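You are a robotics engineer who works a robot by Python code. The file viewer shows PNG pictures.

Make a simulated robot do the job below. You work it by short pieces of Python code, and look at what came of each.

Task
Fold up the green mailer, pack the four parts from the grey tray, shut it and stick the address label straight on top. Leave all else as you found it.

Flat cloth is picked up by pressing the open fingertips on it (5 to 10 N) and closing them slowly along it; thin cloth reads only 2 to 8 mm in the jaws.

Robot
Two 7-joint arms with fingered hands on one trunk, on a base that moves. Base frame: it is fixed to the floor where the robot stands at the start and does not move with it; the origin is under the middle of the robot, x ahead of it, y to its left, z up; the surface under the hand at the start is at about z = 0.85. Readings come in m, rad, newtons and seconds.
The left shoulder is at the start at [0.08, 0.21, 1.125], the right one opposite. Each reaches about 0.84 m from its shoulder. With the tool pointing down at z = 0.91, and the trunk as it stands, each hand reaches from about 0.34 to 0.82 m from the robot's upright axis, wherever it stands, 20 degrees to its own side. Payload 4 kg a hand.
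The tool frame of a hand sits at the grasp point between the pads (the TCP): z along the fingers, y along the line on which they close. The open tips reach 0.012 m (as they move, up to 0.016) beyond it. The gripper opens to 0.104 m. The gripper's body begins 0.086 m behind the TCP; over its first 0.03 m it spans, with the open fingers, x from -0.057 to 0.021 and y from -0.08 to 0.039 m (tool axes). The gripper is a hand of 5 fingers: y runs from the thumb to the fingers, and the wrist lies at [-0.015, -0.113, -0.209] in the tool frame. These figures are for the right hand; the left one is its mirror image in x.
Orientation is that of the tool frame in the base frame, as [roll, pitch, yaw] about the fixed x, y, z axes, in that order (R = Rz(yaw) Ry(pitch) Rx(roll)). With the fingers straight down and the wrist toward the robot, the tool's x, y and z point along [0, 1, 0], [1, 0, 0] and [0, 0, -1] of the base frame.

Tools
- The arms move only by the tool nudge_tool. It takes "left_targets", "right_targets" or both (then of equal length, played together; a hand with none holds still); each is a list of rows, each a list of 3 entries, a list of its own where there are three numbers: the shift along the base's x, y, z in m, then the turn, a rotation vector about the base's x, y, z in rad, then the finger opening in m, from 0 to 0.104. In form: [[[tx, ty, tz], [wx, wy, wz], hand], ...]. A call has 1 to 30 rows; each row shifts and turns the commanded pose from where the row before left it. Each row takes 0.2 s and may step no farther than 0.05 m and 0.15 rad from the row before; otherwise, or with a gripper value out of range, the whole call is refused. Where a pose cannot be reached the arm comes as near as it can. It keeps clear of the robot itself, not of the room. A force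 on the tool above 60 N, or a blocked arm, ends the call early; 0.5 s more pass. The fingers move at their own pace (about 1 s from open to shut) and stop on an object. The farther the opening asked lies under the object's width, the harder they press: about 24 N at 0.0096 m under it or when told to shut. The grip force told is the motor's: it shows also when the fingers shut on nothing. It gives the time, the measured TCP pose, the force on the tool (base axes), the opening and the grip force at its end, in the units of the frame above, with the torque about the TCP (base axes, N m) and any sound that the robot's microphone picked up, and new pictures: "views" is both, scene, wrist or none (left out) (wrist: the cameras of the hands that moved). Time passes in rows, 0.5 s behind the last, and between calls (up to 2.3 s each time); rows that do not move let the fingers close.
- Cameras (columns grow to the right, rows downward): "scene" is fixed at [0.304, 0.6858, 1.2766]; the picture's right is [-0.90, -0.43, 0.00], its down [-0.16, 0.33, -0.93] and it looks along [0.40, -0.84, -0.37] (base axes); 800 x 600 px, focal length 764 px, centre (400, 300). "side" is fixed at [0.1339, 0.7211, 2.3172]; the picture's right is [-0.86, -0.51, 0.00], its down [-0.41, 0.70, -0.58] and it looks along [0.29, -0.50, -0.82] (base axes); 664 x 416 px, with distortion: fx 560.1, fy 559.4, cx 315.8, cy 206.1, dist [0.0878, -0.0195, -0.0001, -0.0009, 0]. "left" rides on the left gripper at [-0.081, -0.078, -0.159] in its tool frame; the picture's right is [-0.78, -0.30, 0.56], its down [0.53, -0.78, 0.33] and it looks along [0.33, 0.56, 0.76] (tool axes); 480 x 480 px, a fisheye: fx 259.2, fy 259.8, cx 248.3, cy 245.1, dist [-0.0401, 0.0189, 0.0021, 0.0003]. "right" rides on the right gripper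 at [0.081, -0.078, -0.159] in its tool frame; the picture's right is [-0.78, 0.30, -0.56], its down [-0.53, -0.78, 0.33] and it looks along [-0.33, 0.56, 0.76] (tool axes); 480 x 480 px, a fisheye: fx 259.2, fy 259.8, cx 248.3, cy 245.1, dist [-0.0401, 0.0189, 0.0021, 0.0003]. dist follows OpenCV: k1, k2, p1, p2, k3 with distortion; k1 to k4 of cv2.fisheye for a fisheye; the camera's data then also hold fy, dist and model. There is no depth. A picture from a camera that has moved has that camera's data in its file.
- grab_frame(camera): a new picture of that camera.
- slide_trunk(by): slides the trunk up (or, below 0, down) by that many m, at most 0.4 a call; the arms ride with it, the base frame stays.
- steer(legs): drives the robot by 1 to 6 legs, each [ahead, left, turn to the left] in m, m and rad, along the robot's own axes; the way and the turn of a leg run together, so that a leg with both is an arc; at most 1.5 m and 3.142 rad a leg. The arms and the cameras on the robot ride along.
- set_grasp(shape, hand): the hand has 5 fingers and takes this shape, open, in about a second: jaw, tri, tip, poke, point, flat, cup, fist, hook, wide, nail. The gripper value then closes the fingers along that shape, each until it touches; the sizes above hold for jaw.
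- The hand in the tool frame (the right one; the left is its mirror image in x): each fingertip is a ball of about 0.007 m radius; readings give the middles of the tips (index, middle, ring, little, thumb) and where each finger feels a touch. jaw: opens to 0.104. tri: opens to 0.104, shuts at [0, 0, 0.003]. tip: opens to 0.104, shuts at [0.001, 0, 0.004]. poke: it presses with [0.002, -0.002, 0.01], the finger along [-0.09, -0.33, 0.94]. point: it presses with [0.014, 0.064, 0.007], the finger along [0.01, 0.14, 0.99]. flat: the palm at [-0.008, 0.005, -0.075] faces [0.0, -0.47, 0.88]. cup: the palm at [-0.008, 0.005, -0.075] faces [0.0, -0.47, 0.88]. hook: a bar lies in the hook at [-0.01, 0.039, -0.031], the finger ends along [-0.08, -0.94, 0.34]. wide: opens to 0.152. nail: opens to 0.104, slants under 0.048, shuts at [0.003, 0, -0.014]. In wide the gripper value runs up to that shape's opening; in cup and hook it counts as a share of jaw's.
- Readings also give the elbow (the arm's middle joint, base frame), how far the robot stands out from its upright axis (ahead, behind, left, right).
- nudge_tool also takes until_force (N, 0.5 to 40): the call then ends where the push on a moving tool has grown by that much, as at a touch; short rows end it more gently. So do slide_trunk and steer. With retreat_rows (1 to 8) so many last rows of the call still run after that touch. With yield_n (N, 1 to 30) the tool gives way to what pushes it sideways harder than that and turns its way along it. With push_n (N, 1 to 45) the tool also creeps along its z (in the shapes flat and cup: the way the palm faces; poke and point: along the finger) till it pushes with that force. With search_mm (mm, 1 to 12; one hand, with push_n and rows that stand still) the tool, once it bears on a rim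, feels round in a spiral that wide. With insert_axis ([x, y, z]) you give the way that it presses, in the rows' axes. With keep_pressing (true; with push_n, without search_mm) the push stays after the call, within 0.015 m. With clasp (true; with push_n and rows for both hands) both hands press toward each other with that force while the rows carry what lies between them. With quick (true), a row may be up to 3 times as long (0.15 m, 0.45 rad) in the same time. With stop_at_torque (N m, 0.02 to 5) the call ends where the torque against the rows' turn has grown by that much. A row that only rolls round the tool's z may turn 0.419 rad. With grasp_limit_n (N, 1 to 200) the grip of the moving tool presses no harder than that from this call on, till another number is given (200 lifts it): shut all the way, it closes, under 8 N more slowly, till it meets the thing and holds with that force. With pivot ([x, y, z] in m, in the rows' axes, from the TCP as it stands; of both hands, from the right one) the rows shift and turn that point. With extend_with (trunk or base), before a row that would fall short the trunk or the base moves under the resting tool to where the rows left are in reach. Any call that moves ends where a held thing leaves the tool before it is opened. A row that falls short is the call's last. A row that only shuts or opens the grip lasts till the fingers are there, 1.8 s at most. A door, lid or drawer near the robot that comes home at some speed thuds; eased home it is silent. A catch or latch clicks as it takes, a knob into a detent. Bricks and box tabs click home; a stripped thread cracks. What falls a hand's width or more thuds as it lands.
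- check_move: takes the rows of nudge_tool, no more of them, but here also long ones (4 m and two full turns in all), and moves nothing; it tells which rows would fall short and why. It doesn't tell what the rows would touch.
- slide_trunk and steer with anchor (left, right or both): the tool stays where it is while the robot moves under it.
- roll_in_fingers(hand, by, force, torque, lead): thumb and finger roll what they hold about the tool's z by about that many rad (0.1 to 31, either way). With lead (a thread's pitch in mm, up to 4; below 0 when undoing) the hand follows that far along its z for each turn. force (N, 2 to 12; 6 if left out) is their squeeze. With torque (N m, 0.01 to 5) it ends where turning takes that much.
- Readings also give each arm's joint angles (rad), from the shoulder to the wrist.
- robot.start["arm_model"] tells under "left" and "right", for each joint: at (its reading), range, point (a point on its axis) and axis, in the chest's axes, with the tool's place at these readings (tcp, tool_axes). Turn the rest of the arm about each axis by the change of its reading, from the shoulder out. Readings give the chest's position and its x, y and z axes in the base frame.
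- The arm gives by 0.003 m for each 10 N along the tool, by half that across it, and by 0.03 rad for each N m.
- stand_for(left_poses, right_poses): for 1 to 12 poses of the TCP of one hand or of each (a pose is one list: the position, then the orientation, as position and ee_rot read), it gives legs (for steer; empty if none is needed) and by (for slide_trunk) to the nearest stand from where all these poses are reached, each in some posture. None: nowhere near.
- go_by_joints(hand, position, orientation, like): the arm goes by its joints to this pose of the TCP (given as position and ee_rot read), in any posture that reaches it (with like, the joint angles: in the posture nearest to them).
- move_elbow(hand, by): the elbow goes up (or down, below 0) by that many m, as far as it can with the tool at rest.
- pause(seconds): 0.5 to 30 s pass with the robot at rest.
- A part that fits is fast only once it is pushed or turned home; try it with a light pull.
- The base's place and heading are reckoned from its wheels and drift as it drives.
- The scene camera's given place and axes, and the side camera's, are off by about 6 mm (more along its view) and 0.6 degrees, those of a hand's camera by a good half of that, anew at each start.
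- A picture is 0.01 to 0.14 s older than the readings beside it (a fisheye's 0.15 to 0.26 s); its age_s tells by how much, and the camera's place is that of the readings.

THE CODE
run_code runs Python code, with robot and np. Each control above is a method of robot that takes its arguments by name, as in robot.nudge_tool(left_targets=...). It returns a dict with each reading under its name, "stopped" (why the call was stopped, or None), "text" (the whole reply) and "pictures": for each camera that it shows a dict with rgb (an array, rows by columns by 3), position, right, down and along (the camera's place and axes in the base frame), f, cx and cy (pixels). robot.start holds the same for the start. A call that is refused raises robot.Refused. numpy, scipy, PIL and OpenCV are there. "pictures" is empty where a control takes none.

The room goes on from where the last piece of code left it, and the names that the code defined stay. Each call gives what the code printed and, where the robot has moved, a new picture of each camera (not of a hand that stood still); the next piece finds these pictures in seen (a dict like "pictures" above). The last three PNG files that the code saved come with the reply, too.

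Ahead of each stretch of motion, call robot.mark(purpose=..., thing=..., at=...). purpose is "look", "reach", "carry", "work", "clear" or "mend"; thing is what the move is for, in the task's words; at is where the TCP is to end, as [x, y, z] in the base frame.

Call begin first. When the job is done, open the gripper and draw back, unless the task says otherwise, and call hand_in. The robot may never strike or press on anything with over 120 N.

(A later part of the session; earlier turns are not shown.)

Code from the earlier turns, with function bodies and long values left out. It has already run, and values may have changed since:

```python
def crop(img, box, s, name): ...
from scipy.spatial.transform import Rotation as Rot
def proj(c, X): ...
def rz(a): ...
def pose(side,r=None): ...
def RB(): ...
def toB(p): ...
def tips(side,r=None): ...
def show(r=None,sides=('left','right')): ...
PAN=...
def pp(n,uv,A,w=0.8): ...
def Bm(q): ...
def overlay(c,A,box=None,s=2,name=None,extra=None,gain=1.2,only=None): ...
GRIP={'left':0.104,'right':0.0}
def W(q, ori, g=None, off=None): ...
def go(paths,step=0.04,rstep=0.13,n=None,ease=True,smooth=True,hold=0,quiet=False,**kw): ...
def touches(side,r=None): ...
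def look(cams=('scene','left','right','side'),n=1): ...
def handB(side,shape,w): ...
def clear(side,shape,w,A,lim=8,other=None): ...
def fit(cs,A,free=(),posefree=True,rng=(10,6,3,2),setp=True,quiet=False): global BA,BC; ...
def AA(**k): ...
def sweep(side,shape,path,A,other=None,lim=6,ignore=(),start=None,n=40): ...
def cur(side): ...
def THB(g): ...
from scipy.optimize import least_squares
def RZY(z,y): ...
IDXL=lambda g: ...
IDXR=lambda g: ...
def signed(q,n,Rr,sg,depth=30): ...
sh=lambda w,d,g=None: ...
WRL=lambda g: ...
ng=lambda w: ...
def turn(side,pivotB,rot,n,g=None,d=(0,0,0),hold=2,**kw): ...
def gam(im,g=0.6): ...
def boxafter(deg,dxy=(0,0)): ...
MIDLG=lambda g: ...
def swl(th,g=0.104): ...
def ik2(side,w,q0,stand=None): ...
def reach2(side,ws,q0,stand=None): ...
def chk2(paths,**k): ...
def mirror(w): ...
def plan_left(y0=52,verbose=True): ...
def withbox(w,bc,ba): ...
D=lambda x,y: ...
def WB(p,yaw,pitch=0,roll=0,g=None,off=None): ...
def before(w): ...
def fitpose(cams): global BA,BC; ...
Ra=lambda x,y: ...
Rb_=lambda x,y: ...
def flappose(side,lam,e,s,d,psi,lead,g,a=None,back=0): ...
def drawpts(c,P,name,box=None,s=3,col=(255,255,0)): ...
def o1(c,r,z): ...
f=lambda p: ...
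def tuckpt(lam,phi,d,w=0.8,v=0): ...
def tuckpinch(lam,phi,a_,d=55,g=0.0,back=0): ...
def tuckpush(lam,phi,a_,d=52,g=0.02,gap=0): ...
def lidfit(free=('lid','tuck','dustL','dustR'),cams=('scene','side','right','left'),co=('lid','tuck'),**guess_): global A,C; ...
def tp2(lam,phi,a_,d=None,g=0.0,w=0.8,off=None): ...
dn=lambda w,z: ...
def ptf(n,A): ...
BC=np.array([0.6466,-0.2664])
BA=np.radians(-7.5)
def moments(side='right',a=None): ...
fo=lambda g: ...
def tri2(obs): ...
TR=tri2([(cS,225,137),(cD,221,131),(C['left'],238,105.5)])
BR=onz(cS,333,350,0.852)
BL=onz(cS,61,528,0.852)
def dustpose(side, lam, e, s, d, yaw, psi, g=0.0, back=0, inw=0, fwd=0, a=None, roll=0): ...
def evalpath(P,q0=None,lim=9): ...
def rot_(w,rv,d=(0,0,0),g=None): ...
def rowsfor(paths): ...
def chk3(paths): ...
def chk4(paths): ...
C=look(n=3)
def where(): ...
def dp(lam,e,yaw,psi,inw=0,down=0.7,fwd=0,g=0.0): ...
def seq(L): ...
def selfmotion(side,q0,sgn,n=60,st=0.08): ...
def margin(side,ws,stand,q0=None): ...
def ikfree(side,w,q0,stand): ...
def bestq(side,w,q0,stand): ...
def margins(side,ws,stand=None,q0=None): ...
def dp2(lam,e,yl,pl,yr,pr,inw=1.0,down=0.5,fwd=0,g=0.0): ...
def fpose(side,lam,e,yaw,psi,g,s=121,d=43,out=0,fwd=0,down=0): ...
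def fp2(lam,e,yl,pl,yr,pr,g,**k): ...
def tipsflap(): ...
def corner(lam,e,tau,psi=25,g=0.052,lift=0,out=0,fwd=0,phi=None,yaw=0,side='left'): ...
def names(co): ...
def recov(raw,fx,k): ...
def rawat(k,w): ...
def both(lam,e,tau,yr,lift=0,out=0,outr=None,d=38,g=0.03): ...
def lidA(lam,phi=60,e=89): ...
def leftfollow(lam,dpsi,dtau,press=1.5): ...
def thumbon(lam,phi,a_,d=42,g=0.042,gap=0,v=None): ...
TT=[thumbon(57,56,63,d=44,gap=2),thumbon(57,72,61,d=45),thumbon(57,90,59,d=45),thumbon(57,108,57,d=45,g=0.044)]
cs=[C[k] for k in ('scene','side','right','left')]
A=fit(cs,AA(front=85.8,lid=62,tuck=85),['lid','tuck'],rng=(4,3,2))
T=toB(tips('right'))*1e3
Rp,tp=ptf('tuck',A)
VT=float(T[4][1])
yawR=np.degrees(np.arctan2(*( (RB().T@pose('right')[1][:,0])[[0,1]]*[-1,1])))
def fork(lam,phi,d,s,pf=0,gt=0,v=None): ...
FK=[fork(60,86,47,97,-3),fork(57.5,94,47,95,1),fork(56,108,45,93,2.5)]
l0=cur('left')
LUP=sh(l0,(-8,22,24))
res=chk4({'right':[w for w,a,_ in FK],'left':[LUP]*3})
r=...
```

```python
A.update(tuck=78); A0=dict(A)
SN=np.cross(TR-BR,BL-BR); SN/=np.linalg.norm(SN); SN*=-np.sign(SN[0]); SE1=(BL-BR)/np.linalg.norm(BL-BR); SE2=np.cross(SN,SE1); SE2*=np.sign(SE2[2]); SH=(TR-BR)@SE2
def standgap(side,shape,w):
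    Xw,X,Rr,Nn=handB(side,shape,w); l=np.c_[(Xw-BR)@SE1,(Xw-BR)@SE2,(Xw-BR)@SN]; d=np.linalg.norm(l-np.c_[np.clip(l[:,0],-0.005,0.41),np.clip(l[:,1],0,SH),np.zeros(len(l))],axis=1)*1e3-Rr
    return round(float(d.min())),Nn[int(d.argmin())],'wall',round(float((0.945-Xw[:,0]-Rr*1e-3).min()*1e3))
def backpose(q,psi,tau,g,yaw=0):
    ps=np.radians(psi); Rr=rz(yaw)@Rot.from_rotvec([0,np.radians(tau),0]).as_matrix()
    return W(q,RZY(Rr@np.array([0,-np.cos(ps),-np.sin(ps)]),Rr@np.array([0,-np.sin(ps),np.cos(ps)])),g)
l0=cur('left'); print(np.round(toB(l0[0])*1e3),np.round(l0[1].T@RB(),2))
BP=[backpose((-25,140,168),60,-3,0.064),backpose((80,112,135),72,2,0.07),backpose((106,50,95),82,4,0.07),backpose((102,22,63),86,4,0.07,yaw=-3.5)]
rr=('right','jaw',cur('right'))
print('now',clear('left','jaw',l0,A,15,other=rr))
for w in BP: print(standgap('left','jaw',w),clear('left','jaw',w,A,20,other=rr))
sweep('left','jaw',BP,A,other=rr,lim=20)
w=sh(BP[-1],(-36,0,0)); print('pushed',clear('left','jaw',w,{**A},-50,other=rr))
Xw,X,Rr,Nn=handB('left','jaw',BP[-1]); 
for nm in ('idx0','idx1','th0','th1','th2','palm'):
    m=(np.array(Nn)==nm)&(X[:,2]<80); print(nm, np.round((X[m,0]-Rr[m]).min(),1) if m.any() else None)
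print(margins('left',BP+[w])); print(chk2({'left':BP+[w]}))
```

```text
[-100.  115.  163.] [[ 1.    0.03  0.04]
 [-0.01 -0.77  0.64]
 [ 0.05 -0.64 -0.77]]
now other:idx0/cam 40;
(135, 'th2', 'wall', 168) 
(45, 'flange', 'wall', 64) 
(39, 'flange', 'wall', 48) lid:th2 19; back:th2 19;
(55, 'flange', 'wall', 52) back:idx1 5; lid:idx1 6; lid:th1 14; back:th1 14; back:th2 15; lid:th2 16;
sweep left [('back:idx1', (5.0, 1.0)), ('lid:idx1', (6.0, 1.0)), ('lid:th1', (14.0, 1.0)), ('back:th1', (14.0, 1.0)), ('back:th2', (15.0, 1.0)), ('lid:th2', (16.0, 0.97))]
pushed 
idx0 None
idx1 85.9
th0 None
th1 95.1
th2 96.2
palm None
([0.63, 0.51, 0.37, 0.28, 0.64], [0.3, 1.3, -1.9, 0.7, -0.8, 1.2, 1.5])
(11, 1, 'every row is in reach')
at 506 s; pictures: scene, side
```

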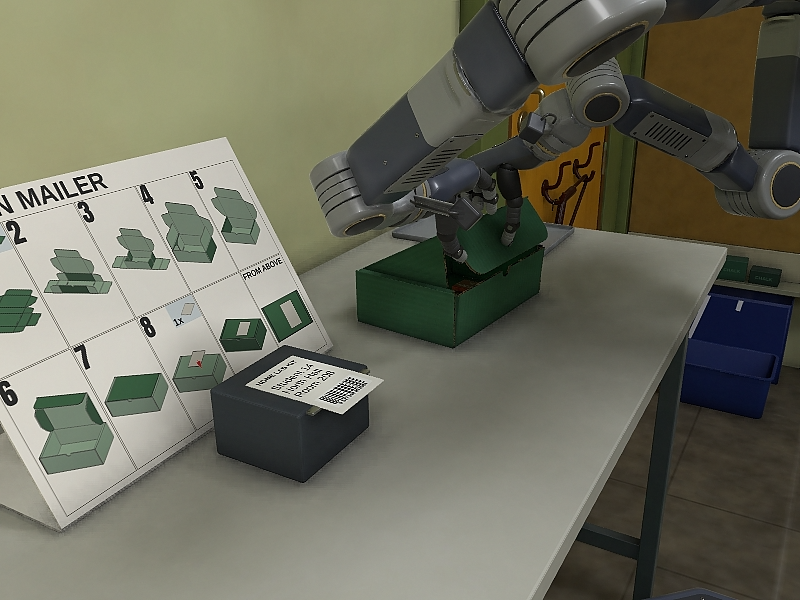

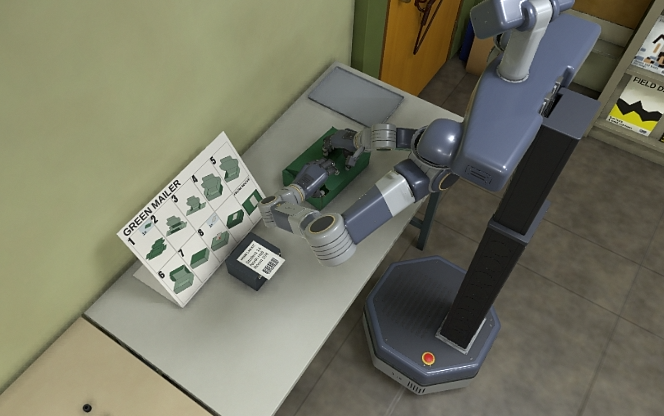

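```python
BP=[backpose((-25,140,168),60,-3,0.064),backpose((80,112,135),72,2,0.07,3),backpose((105,52,95),82,4,0.07,7),backpose((100,22,62),86,4,0.07,7)]
print(clear('left','jaw',BP[-1],A,20,other=rr),standgap('left','jaw',BP[2])); sweep('left','jaw',BP,A,other=rr,lim=12)
PUSH=sh(BP[-1],(-32,0,0))
res=chk2({'left':BP+[PUSH]}); print(res)
if 'every' in res[2]:
    robot.mark(purpose='reach',thing='back wall of the mailer (hold the box against the push)',at=[float(x) for x in BP[-1][0]])
    r=go({'left':BP},step=0.034); touches('left')
    robot.mark(purpose='work',thing='mailer box (slide it against the thumb to fold the tuck flap in)',at=[float(x) for x in PUSH[0]])
    r=go({'left':[PUSH]},n=7,hold=2); touches('left'); show(r,['right']); touches('right')
    BC=BC+(RB()@np.array([-0.023,0,0]))[:2]; BA+=np.radians(2)
    lidfit(free=('lid','tuck'),co=('lid','tuck'),lid=58,tuck=102)
    print('tuck tip',np.round(pp('tuck',[(379,0)],A,0)[0],1),'wall top',np.round(pp('front',[(-154,50)],A,1.6)[0],1)); print(np.round(toB(tips('right'))*1e3,1))
    overlay(C['scene'],A,(350,150,600,370),3.8,'s.png',gain=1.6); overlay(C['right'],A,(0,170,350,480),2.8,'r.png',gain=1.7); crop(np.clip(C['scene']['rgb']*1.6,0,255).astype(np.uint8),(430,190,580,330),6,'l.png')
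```

```text
lid:th1 4; back:th1 4; back:th2 6; lid:th2 7; back:idx1 11; lid:idx1 12; back:th0 20; lid:th0 20; (50, 'flange', 'wall', 65)
sweep left [('lid:th1', (4.0, 1.0)), ('back:th1', (4.0, 1.0)), ('back:th2', (6.0, 0.97)), ('lid:th2', (7.0, 0.97)), ('back:idx1', (11.0, 1.0))]
(10, 1, 'every row is in reach')
t 509.5 stopped None chest z 1.3217
left jaw tcpB [99.4 22.4 62.5] F [-1.1  0.3  0.8] gap 0.0704 grip 0.1 idx [ 98.1 -18.9  62. ] thumb [93.9 64.3 56.3] q [ 0.27  1.37 -2.21  0.64 -0.3   1.02  1.46]
  > right_touch: [[0.0066, 0.0309, 0.0092], [-0.0077, 0.035, 0.012], [-0.0299, 0.0282, 0.0077], -, [-0.0003, -0.0344, 0.0084]]
touch None
touch in box mm []
t 511.1 stopped stopped in row 6 (right hand): the held thing left the tool; the commanded pose is now the measured one chest z 1.3217
left jaw tcpB [82.4 23.1 62.1] F [ 1.7 -0.5  0.4] gap 0.0715 grip 0.0 idx [ 81.5 -20.9  61.7] thumb [77.  65.  56.3] q [ 0.32  1.4  -2.23  0.76 -0.32  0.96  1.48]
  > left_touch: [-, -, -, -, [-0.009, -0.047, -0.0162]]
  > right_touch: [-, -, -, -, [-0.0007, -0.0364, 0.0071]]
touch [None, None, None, None, [-0.009, -0.047, -0.0162]]
touch in box mm [array([68.7, 69.8, 75.7])]
t 511.1 stopped stopped in row 6 (right hand): the held thing left the tool; the commanded pose is now the measured one chest z 1.3217
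right jaw tcpB [-52.9   8.1 131.5] F [-2.3 -0.4  1.2] gap 0.0622 grip 0.0 idx [-15.1  15.6 132.9] thumb [-92.9   5.9 122.7] q [-1.31  0.38  0.41  1.63 -0.78 -1.47  0.84]
  > left_touch: [-, -, -, -, [-0.009, -0.047, -0.0162]]
  > right_touch: [-, -, -, -, [-0.0007, -0.0364, 0.0071]]
touch [None, None, None, None, [-0.0007, -0.0364, 0.0071]]
touch in box mm [array([-87.9,   6.6, 119.3])]
coarse [ 0.6644 -0.2808] -8.6 {'lid': 70.0, 'tuck': 96.0}
fit n 606 med 0.55 centre [ 0.6801 -0.2834] yaw -8.98 {'lid': 56.2, 'tuck': 88.8}
lambda 55.2
tuck tip [-88.8   0.  108.1] wall top [-83.7  50.   75.7]
[[ -7.5  15.5 132.9]
 [ -8.2  -2.2 132.8]
 [ -8.4 -19.2 136.1]
 [ -8.8 -33.7 149.6]
 [-85.6   8.  122.7]]
at 511 s; pictures: scene, right, left, side, s.png, r.png, l.png
```

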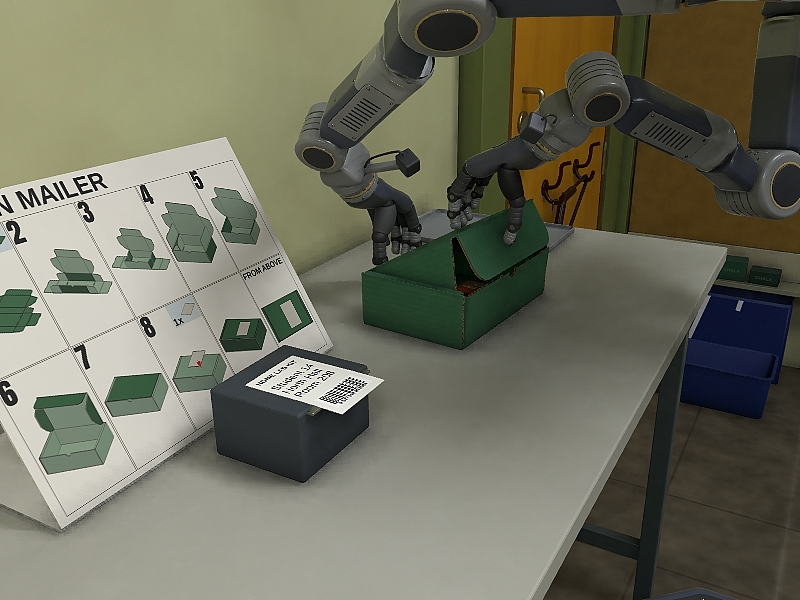

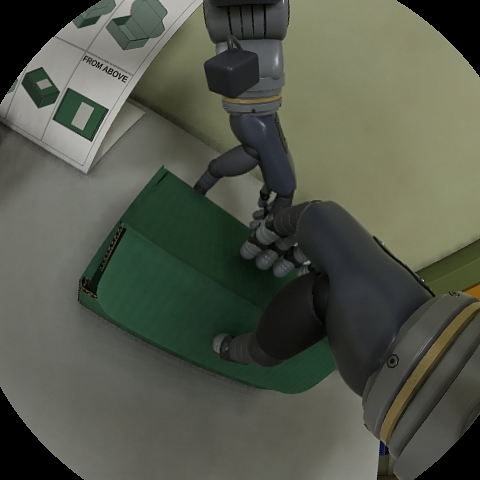

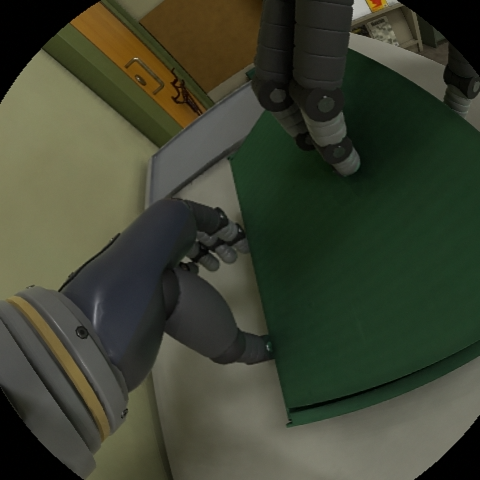

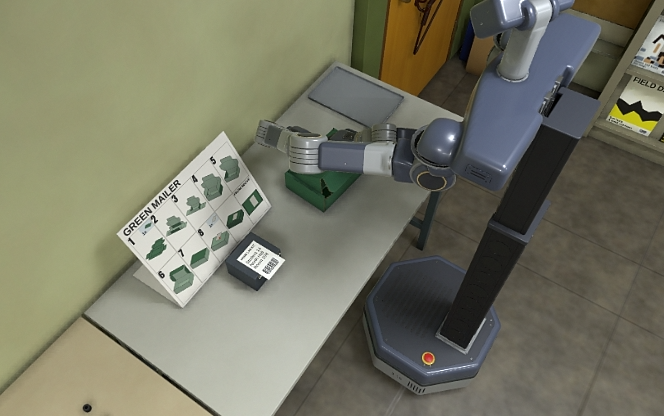

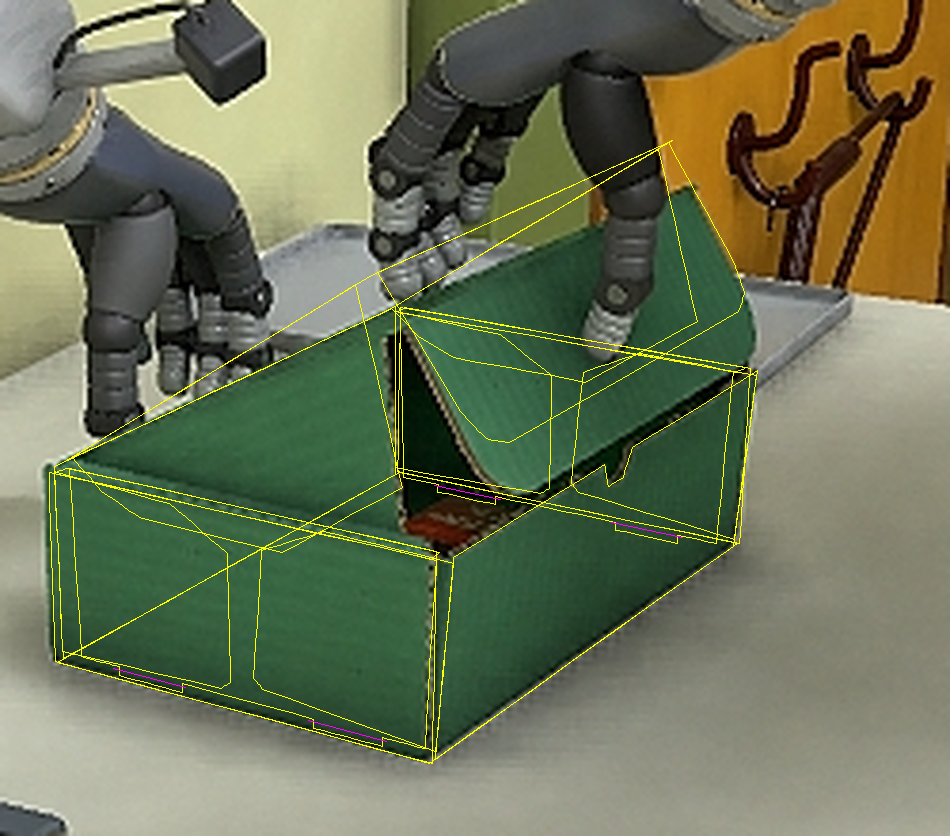

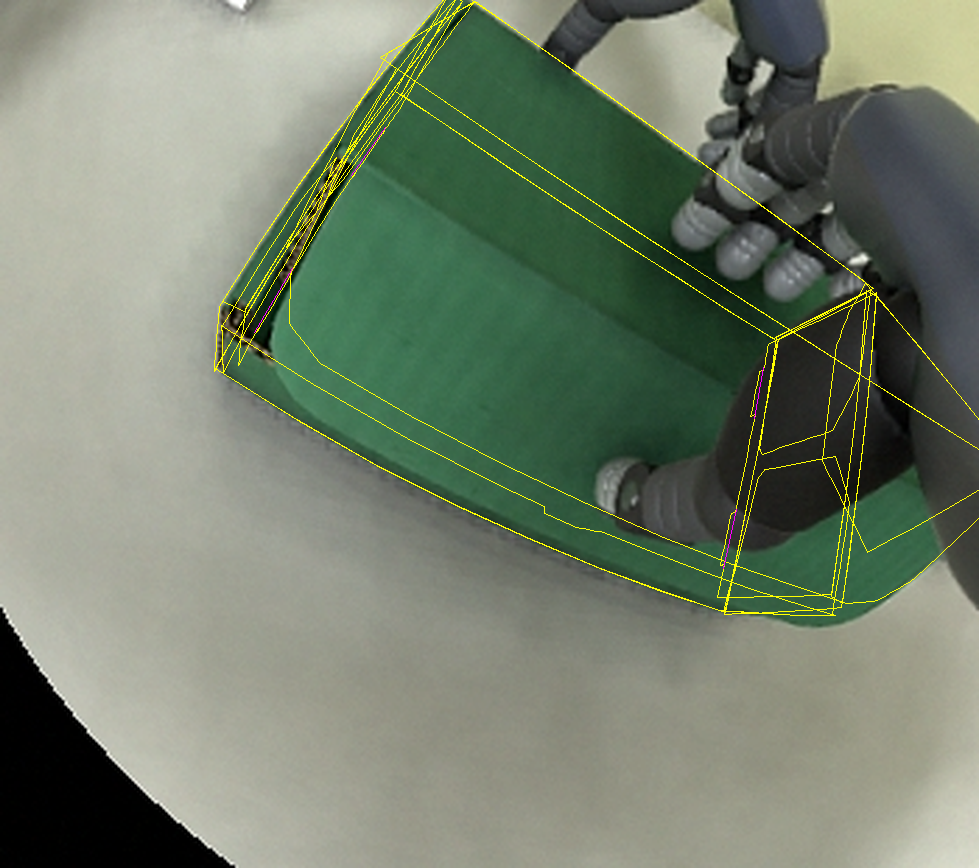

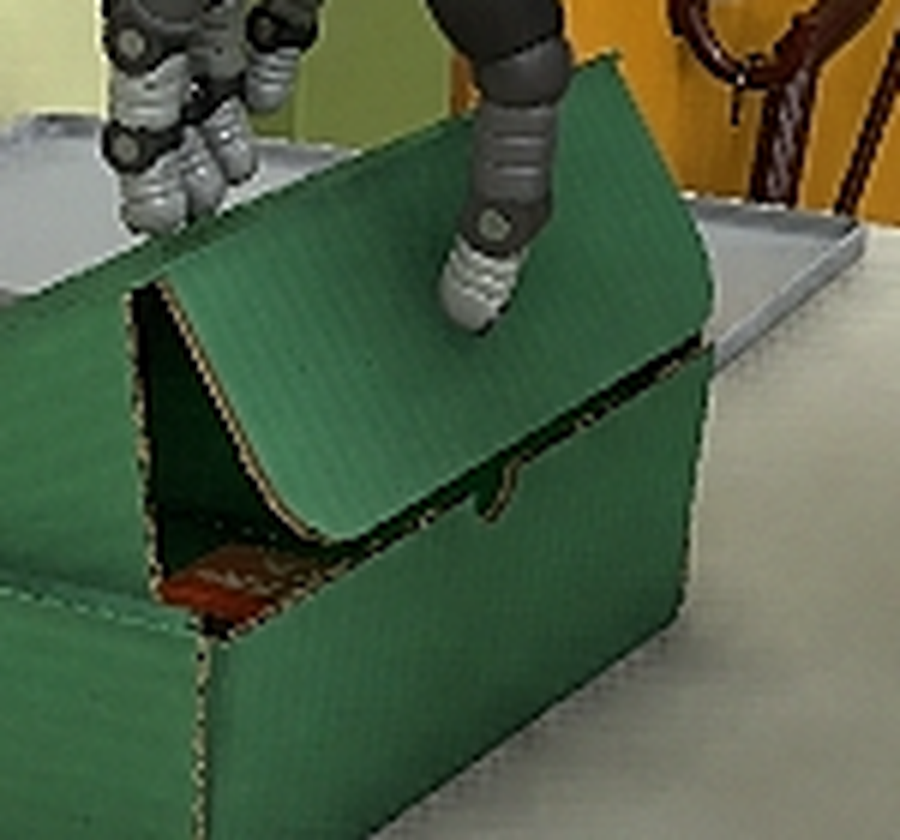

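```python
def manfit(c,ridgeL,ridgeR,edge,a0=None):
    a0=a0 or A
    def f(x):
        a=dict(a0); a.update(lid=x[0],tuck=x[1]); r=[]
        if ridgeL is not None: r+=list(proj(c,Bm(pp('lid',[(309,110)],a,0.4)))[0]-ridgeL)
        if ridgeR is not None: r+=list(proj(c,Bm(pp('lid',[(309,-111)],a,0.4)))[0]-ridgeR)
        e=proj(c,Bm(pp('tuck',[(379,90),(379,-90)],a,0.0))); t=(e[1]-e[0])/np.linalg.norm(e[1]-e[0]); n=np.array([t[1],-t[0]])
        return np.array(r+[float((np.array(p)-e[0])@n) for p in edge])
    s=least_squares(f,[62,85]); a=dict(a0); a.update(lid=float(s.x[0]),tuck=float(s.x[1])); print('lam',round(s.x[0]+a['back']-90,1),'phi',round(s.x[1],1),'res',np.round(s.fun,1)); return a
cv=lambda x,y:np.array([430+x/6-0.5,190+y/6-0.5])
A=manfit(C['scene'],cv(147,286),cv(615,52),[cv(400,508),cv(550,418),cv(680,338)])
def rep():
    print('tuck tip',np.round(pp('tuck',[(379,0)],A,0)[0],1),'wall top',np.round(pp('front',[(-154,50)],A,1.6)[0],1)); T=toB(tips('right'))*1e3
    Rp,tp=ptf('tuck',A); print('thumb in tuck',np.round((T[4]-tp)@Rp-[309,0,0],1)); Rp,tp=ptf('lid',A); print('idx in lid',np.round((T[0]-tp)@Rp-[154,0,0],1),'left tips',np.round(toB(tips('left'))[[0,4]]*1e3,1).tolist())
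rep()
overlay(C['scene'],A,(430,190,580,330),6,'s.png',gain=1.6); overlay(C['right'],A,(0,130,350,440),2.8,'r.png',gain=1.7)
```

```text
lam 62.7 phi 97.6 res [ 0.9 -1.1  0.1  0.8 -0.  -0.1  0.1]
tuck tip [-81.8   0.   81.1] wall top [-83.7  50.   75.7]
thumb in tuck [ 32.2   8.  -17.6]
idx in lid [104.2  15.5  -9.7] left tips [[88.0, -23.7, 61.7], [85.9, 62.3, 56.3]]
at 511 s; pictures: s.png, r.png
```

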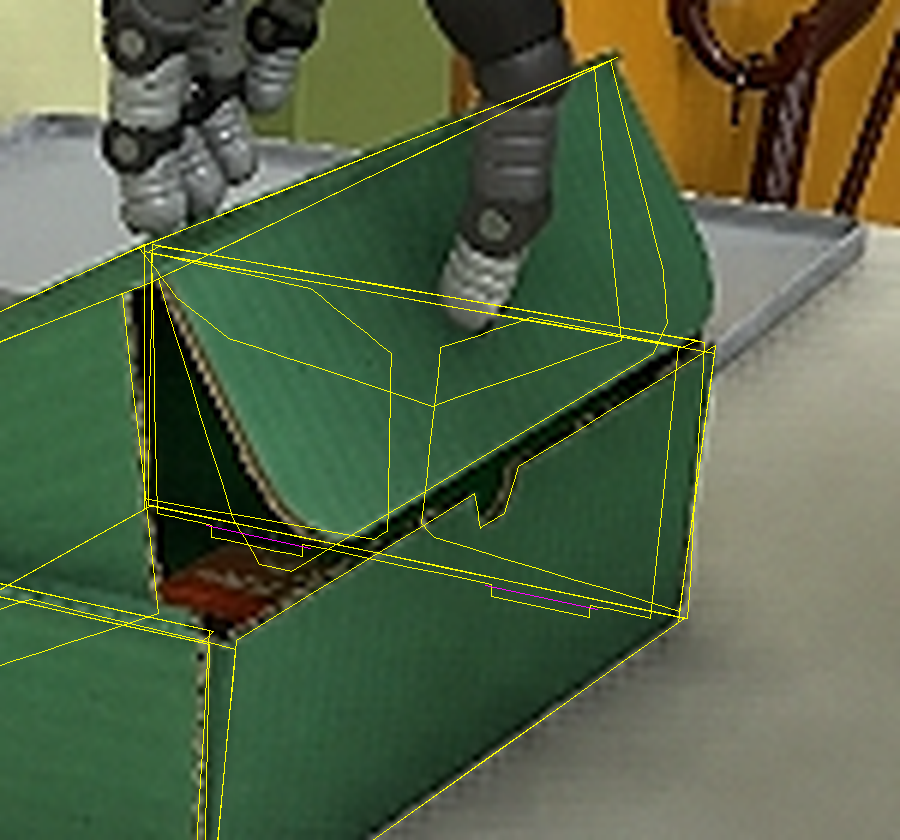

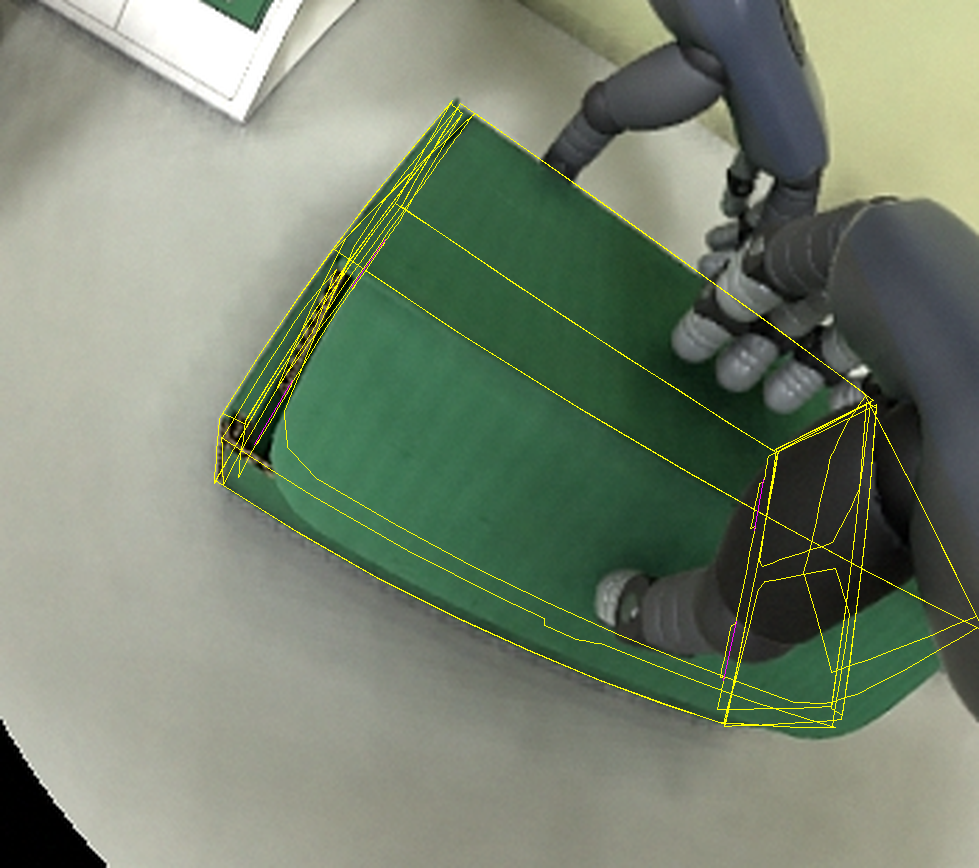

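```python
A['tuck']=81
r0=cur('right'); thp=tips('right')[4]; Rr=Rot.from_rotvec(RB()@np.radians([0,-11,0])).as_matrix()
WR=(thp+Rr@(r0[0]-thp)+[0,0,0.001],Rr@r0[1],GRIP['right']); WL=sh(cur('left'),(-21,0,0))
print(GRIP,clear('right','jaw',WR,A,-50,other=('left','jaw',WL)))
r=go({'left':[WL],'right':[WR]},n=6,hold=2); touches('left'); touches('right')
BC=BC+(RB()@np.array([-0.017,0,0]))[:2]
C=look(n=2); A=fit([C[k] for k in ('scene','side','right')],AA(lid=60,tuck=104),[],rng=(5,4,3,2))
overlay(C['scene'],A,(430,190,580,330),6,'s.png',gain=1.6); overlay(C['right'],A,(0,130,350,440),2.8,'r.png',gain=1.7); crop(np.clip(C['scene']['rgb']*1.6,0,255).astype(np.uint8),(430,190,580,330),6,'l.png'); rep()
```

```text
{'left': 0.07, 'right': 0.06158229294694851} 
t 513.1 stopped None chest z 1.3217
left jaw tcpB [71.2 20.4 64.5] F [6.  0.  1.4] gap 0.0673 grip 0.7 idx [ 70.  -20.5  64. ] thumb [70.4 60.1 57.7] q [ 0.38  1.43 -2.24  0.89 -0.33  0.88  1.49]
right jaw tcpB [-48.5  10.3 140.7] F [-4.1 -0.2  1.9] gap 0.0615 grip 0.2 idx [-11.4  16.9 149. ] thumb [-84.6  10.3 125.5] q [-1.36  0.28  0.34  1.66 -0.94 -1.4   0.99]
  > left_mean force: [6.12, -0.87, 1.92]
  > left_touch: [[-0.0113, 0.0399, 0.003], -, -, -, [-0.0023, -0.0467, -0.0146]]
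  > right_mean force: [-4.4, -0.15, 1.75]
  > right_touch: [-, -, -, -, [0.0004, -0.034, 0.005]]
touch [[-0.0113, 0.0399, 0.003], None, None, None, [-0.0023, -0.0467, -0.0146]]
touch in box mm [array([ 63.7, -20.5,  65.1]), array([65.3, 67.6, 75.9])]
touch [None, None, None, None, [0.0004, -0.034, 0.005]]
touch in box mm [array([-79. ,  10.6, 125. ])]
fit n 598 med 0.61 centre [ 0.6673 -0.2823] yaw -10.02 {}
tuck tip [-73.8   0.   88.9] wall top [-83.7  50.   75.7]
thumb in tuck [34.5  9.9 -9. ]
idx in lid [105.6  17.8 -21.2] left tips [[83.1, -18.1, 64.0], [82.0, 62.5, 57.7]]
at 513 s; pictures: scene, right, left, side, s.png, r.png, l.png
```

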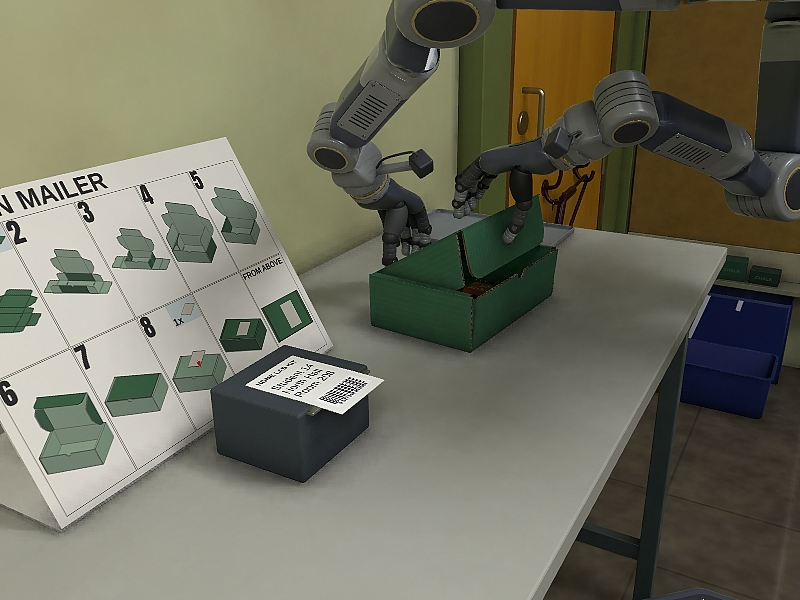

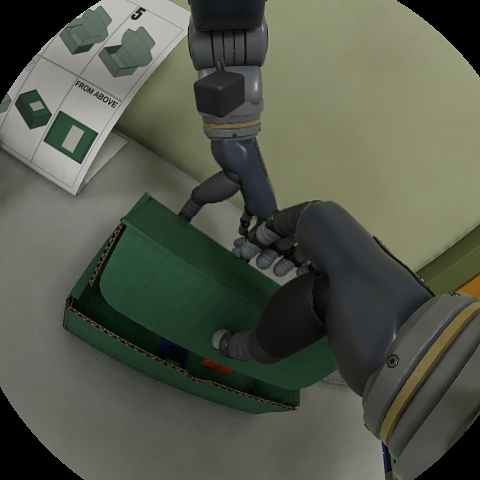

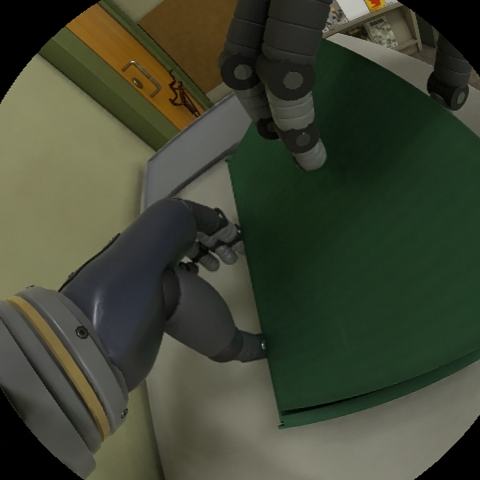

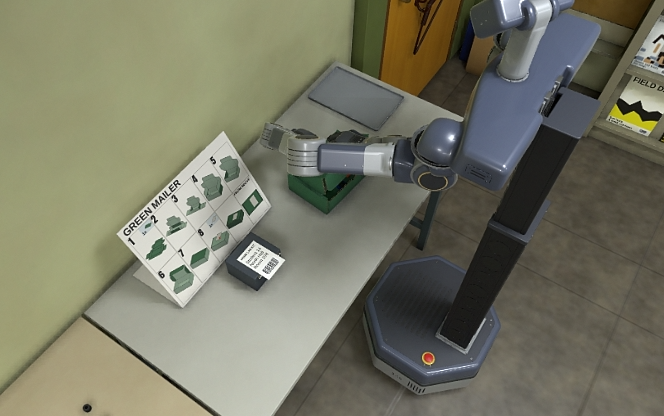

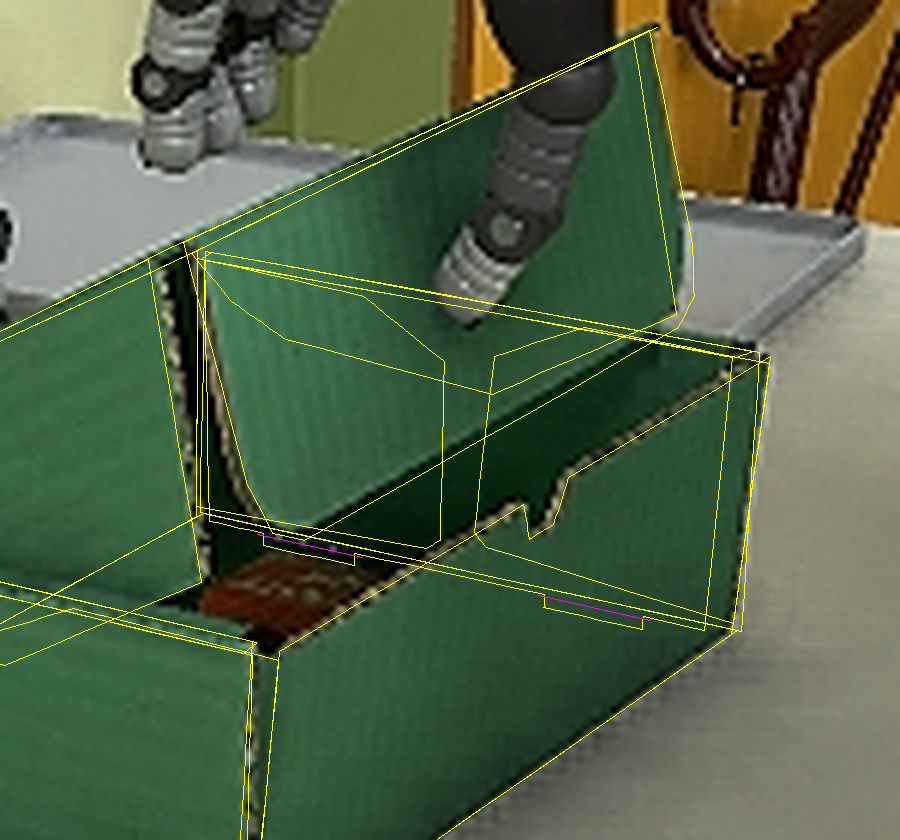

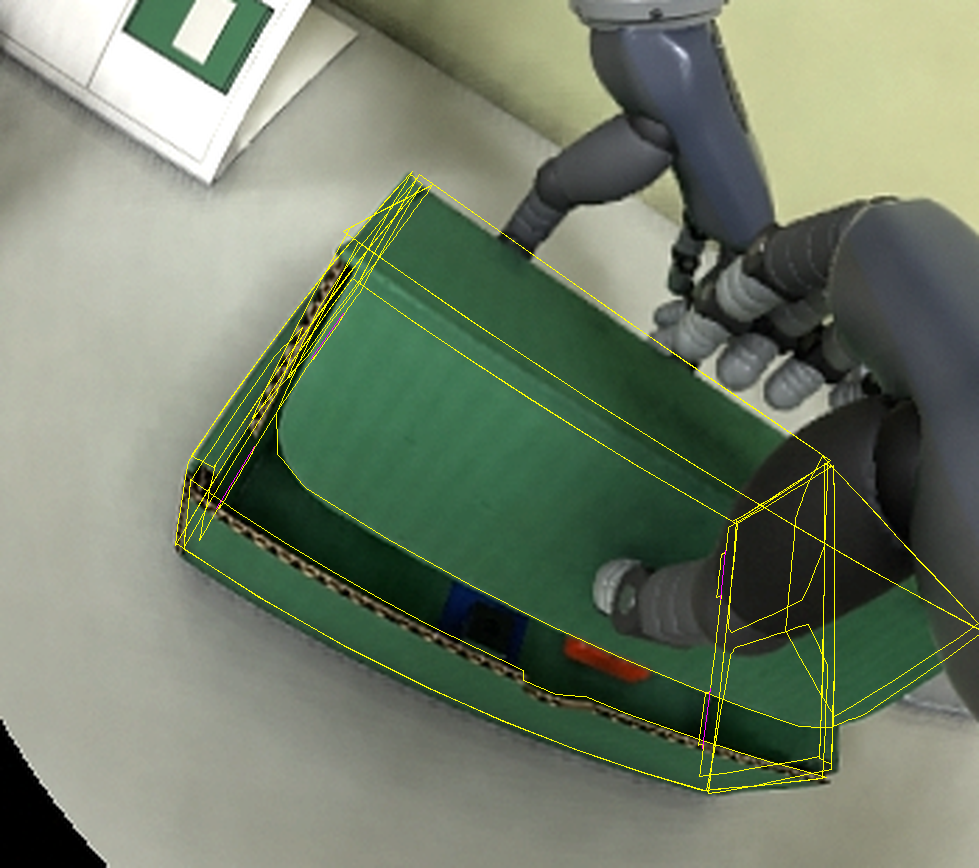

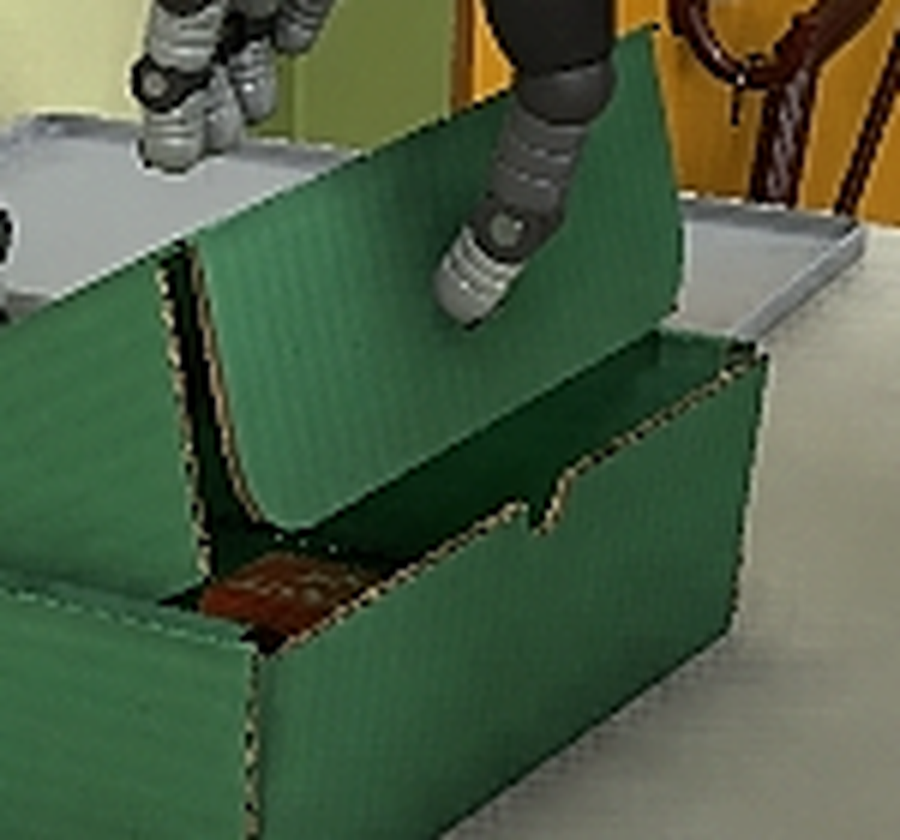

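```python
import inspect
C=look()
overlay(C['scene'],A,s=1.5,name='a.png'); overlay(C['right'],A,s=2,name='b.png'); overlay(C['side'],A,box=(200,80,500,300),s=3.5,name='c.png')
rep(); show()
for k,v in PAN.items(): print(k,v)
print(A0)
```

```text
tuck tip [-73.8   0.   88.9] wall top [-83.7  50.   75.7]
thumb in tuck [34.5  9.9 -9. ]
idx in lid [105.6  17.8 -21.2] left tips [[83.1, -18.1, 64.0], [82.0, 62.5, 57.7]]
t 513.1 stopped None chest z 1.3217
left jaw tcpB [83.6 22.8 64.5] F [6.  0.1 1.4] gap 0.0673 grip 0.7 idx [ 83.1 -18.1  64. ] thumb [82.  62.5 57.7] q [ 0.38  1.43 -2.24  0.89 -0.33  0.88  1.49]
right jaw tcpB [-35.9  10.5 140.7] F [-4.1 -0.3  1.9] gap 0.0615 grip 0.2 idx [  1.1  17.8 149. ] thumb [-72.    9.9 125.5] q [-1.36  0.28  0.34  1.66 -0.94 -1.4   0.99]
  > left_mean force: [6.12, -0.87, 1.92]
  > left_touch: [[-0.0113, 0.0399, 0.003], -, -, -, [-0.0023, -0.0467, -0.0146]]
  > right_mean force: [-4.4, -0.15, 1.75]
  > right_touch: [-, -, -, -, [0.0004, -0.034, 0.005]]
floor (None, None, None, [(-79, -123), (79, -123), (79, 123), (-79, 123)])
front ('floor', (-79, 0), (0, 1), [(-79, -119.5), (-154, -119.5), (-154, -11), (-144, -6), (-144, 6), (-154, 11), (-154, 119.5), (-79, 119.5)])
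back ('floor', (79, 0), (0, -1), [(79, -119.5), (154, -119.5), (154, 119.5), (79, 119.5)])
lid ('back', (154, 0), (0, -1), [(154, -112), (309, -112), (309, 112), (154, 112)])
tuck ('lid', (309, 0), (0, -1), [(309, -108), (362, -106), (374, -101), (379, -90), (379, 90), (374, 101), (362, 106), (309, 108)])
earFL ('front', (0, 119.5), (1, 0), [(-82, 119.5), (-83, 190), (-86, 194), (-135, 194), (-149, 170), (-152, 119.5)])
earBL ('back', (0, 119.5), (1, 0), [(82, 119.5), (83, 190), (86, 194), (135, 194), (149, 170), (152, 119.5)])
sideL ('floor', (0, 123), (1, 0), [(-80, 123), (-80, 197), (80, 197), (80, 123)])
spineL ('sideL', (0, 197), (1, 0), [(-78, 197), (-77, 204), (77, 204), (78, 197)])
innerL ('spineL', (0, 204), (1, 0), [(-76, 204), (-73, 277), (-56, 277), (-56, 280.5), (-28, 280.5), (-28, 277), (28, 277), (28, 280.5), (56, 280.5), (56, 277), (73, 277), (76, 204)])
dustL ('lid', (0, 112), (1, 0), [(157, 112), (162, 128), (172, 143), (222, 178), (280, 178), (302, 112)])
earFR ('front', (0, -119.5), (-1, 0), [(-82, -119.5), (-83, -190), (-86, -194), (-135, -194), (-149, -170), (-152, -119.5)])
earBR ('back', (0, -119.5), (-1, 0), [(82, -119.5), (83, -190), (86, -194), (135, -194), (149, -170), (152, -119.5)])
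sideR ('floor', (0, -123), (-1, 0), [(-80, -123), (-80, -197), (80, -197), (80, -123)])
spineR ('sideR', (0, -197), (-1, 0), [(-78, -197), (-77, -204), (77, -204), (78, -197)])
innerR ('spineR', (0, -204), (-1, 0), [(-76, -204), (-73, -277), (-56, -277), (-56, -280.5), (-28, -280.5), (-28, -277), (28, -277), (28, -280.5), (56, -280.5), (56, -277), (73, -277), (76, -204)])
dustR ('lid', (0, -112), (-1, 0), [(157, -112), (162, -128), (172, -143), (222, -178), (280, -178), (302, -112)])
{'back': 89, 'lid': 62.02363800076772, 'dustL': 89, 'earBL': 90, 'earBR': 90, 'front': 85.8, 'dustR': 89, 'sideL': 90, 'sideR': 90, 'earFL': 90, 'earFR': 90, 'spineR': 90, 'innerR': 90, 'spineL': 90, 'innerL': 90, 'tuck': 78, 'tb': 0}
at 513 s; pictures: a.png, b.png, c.png
```

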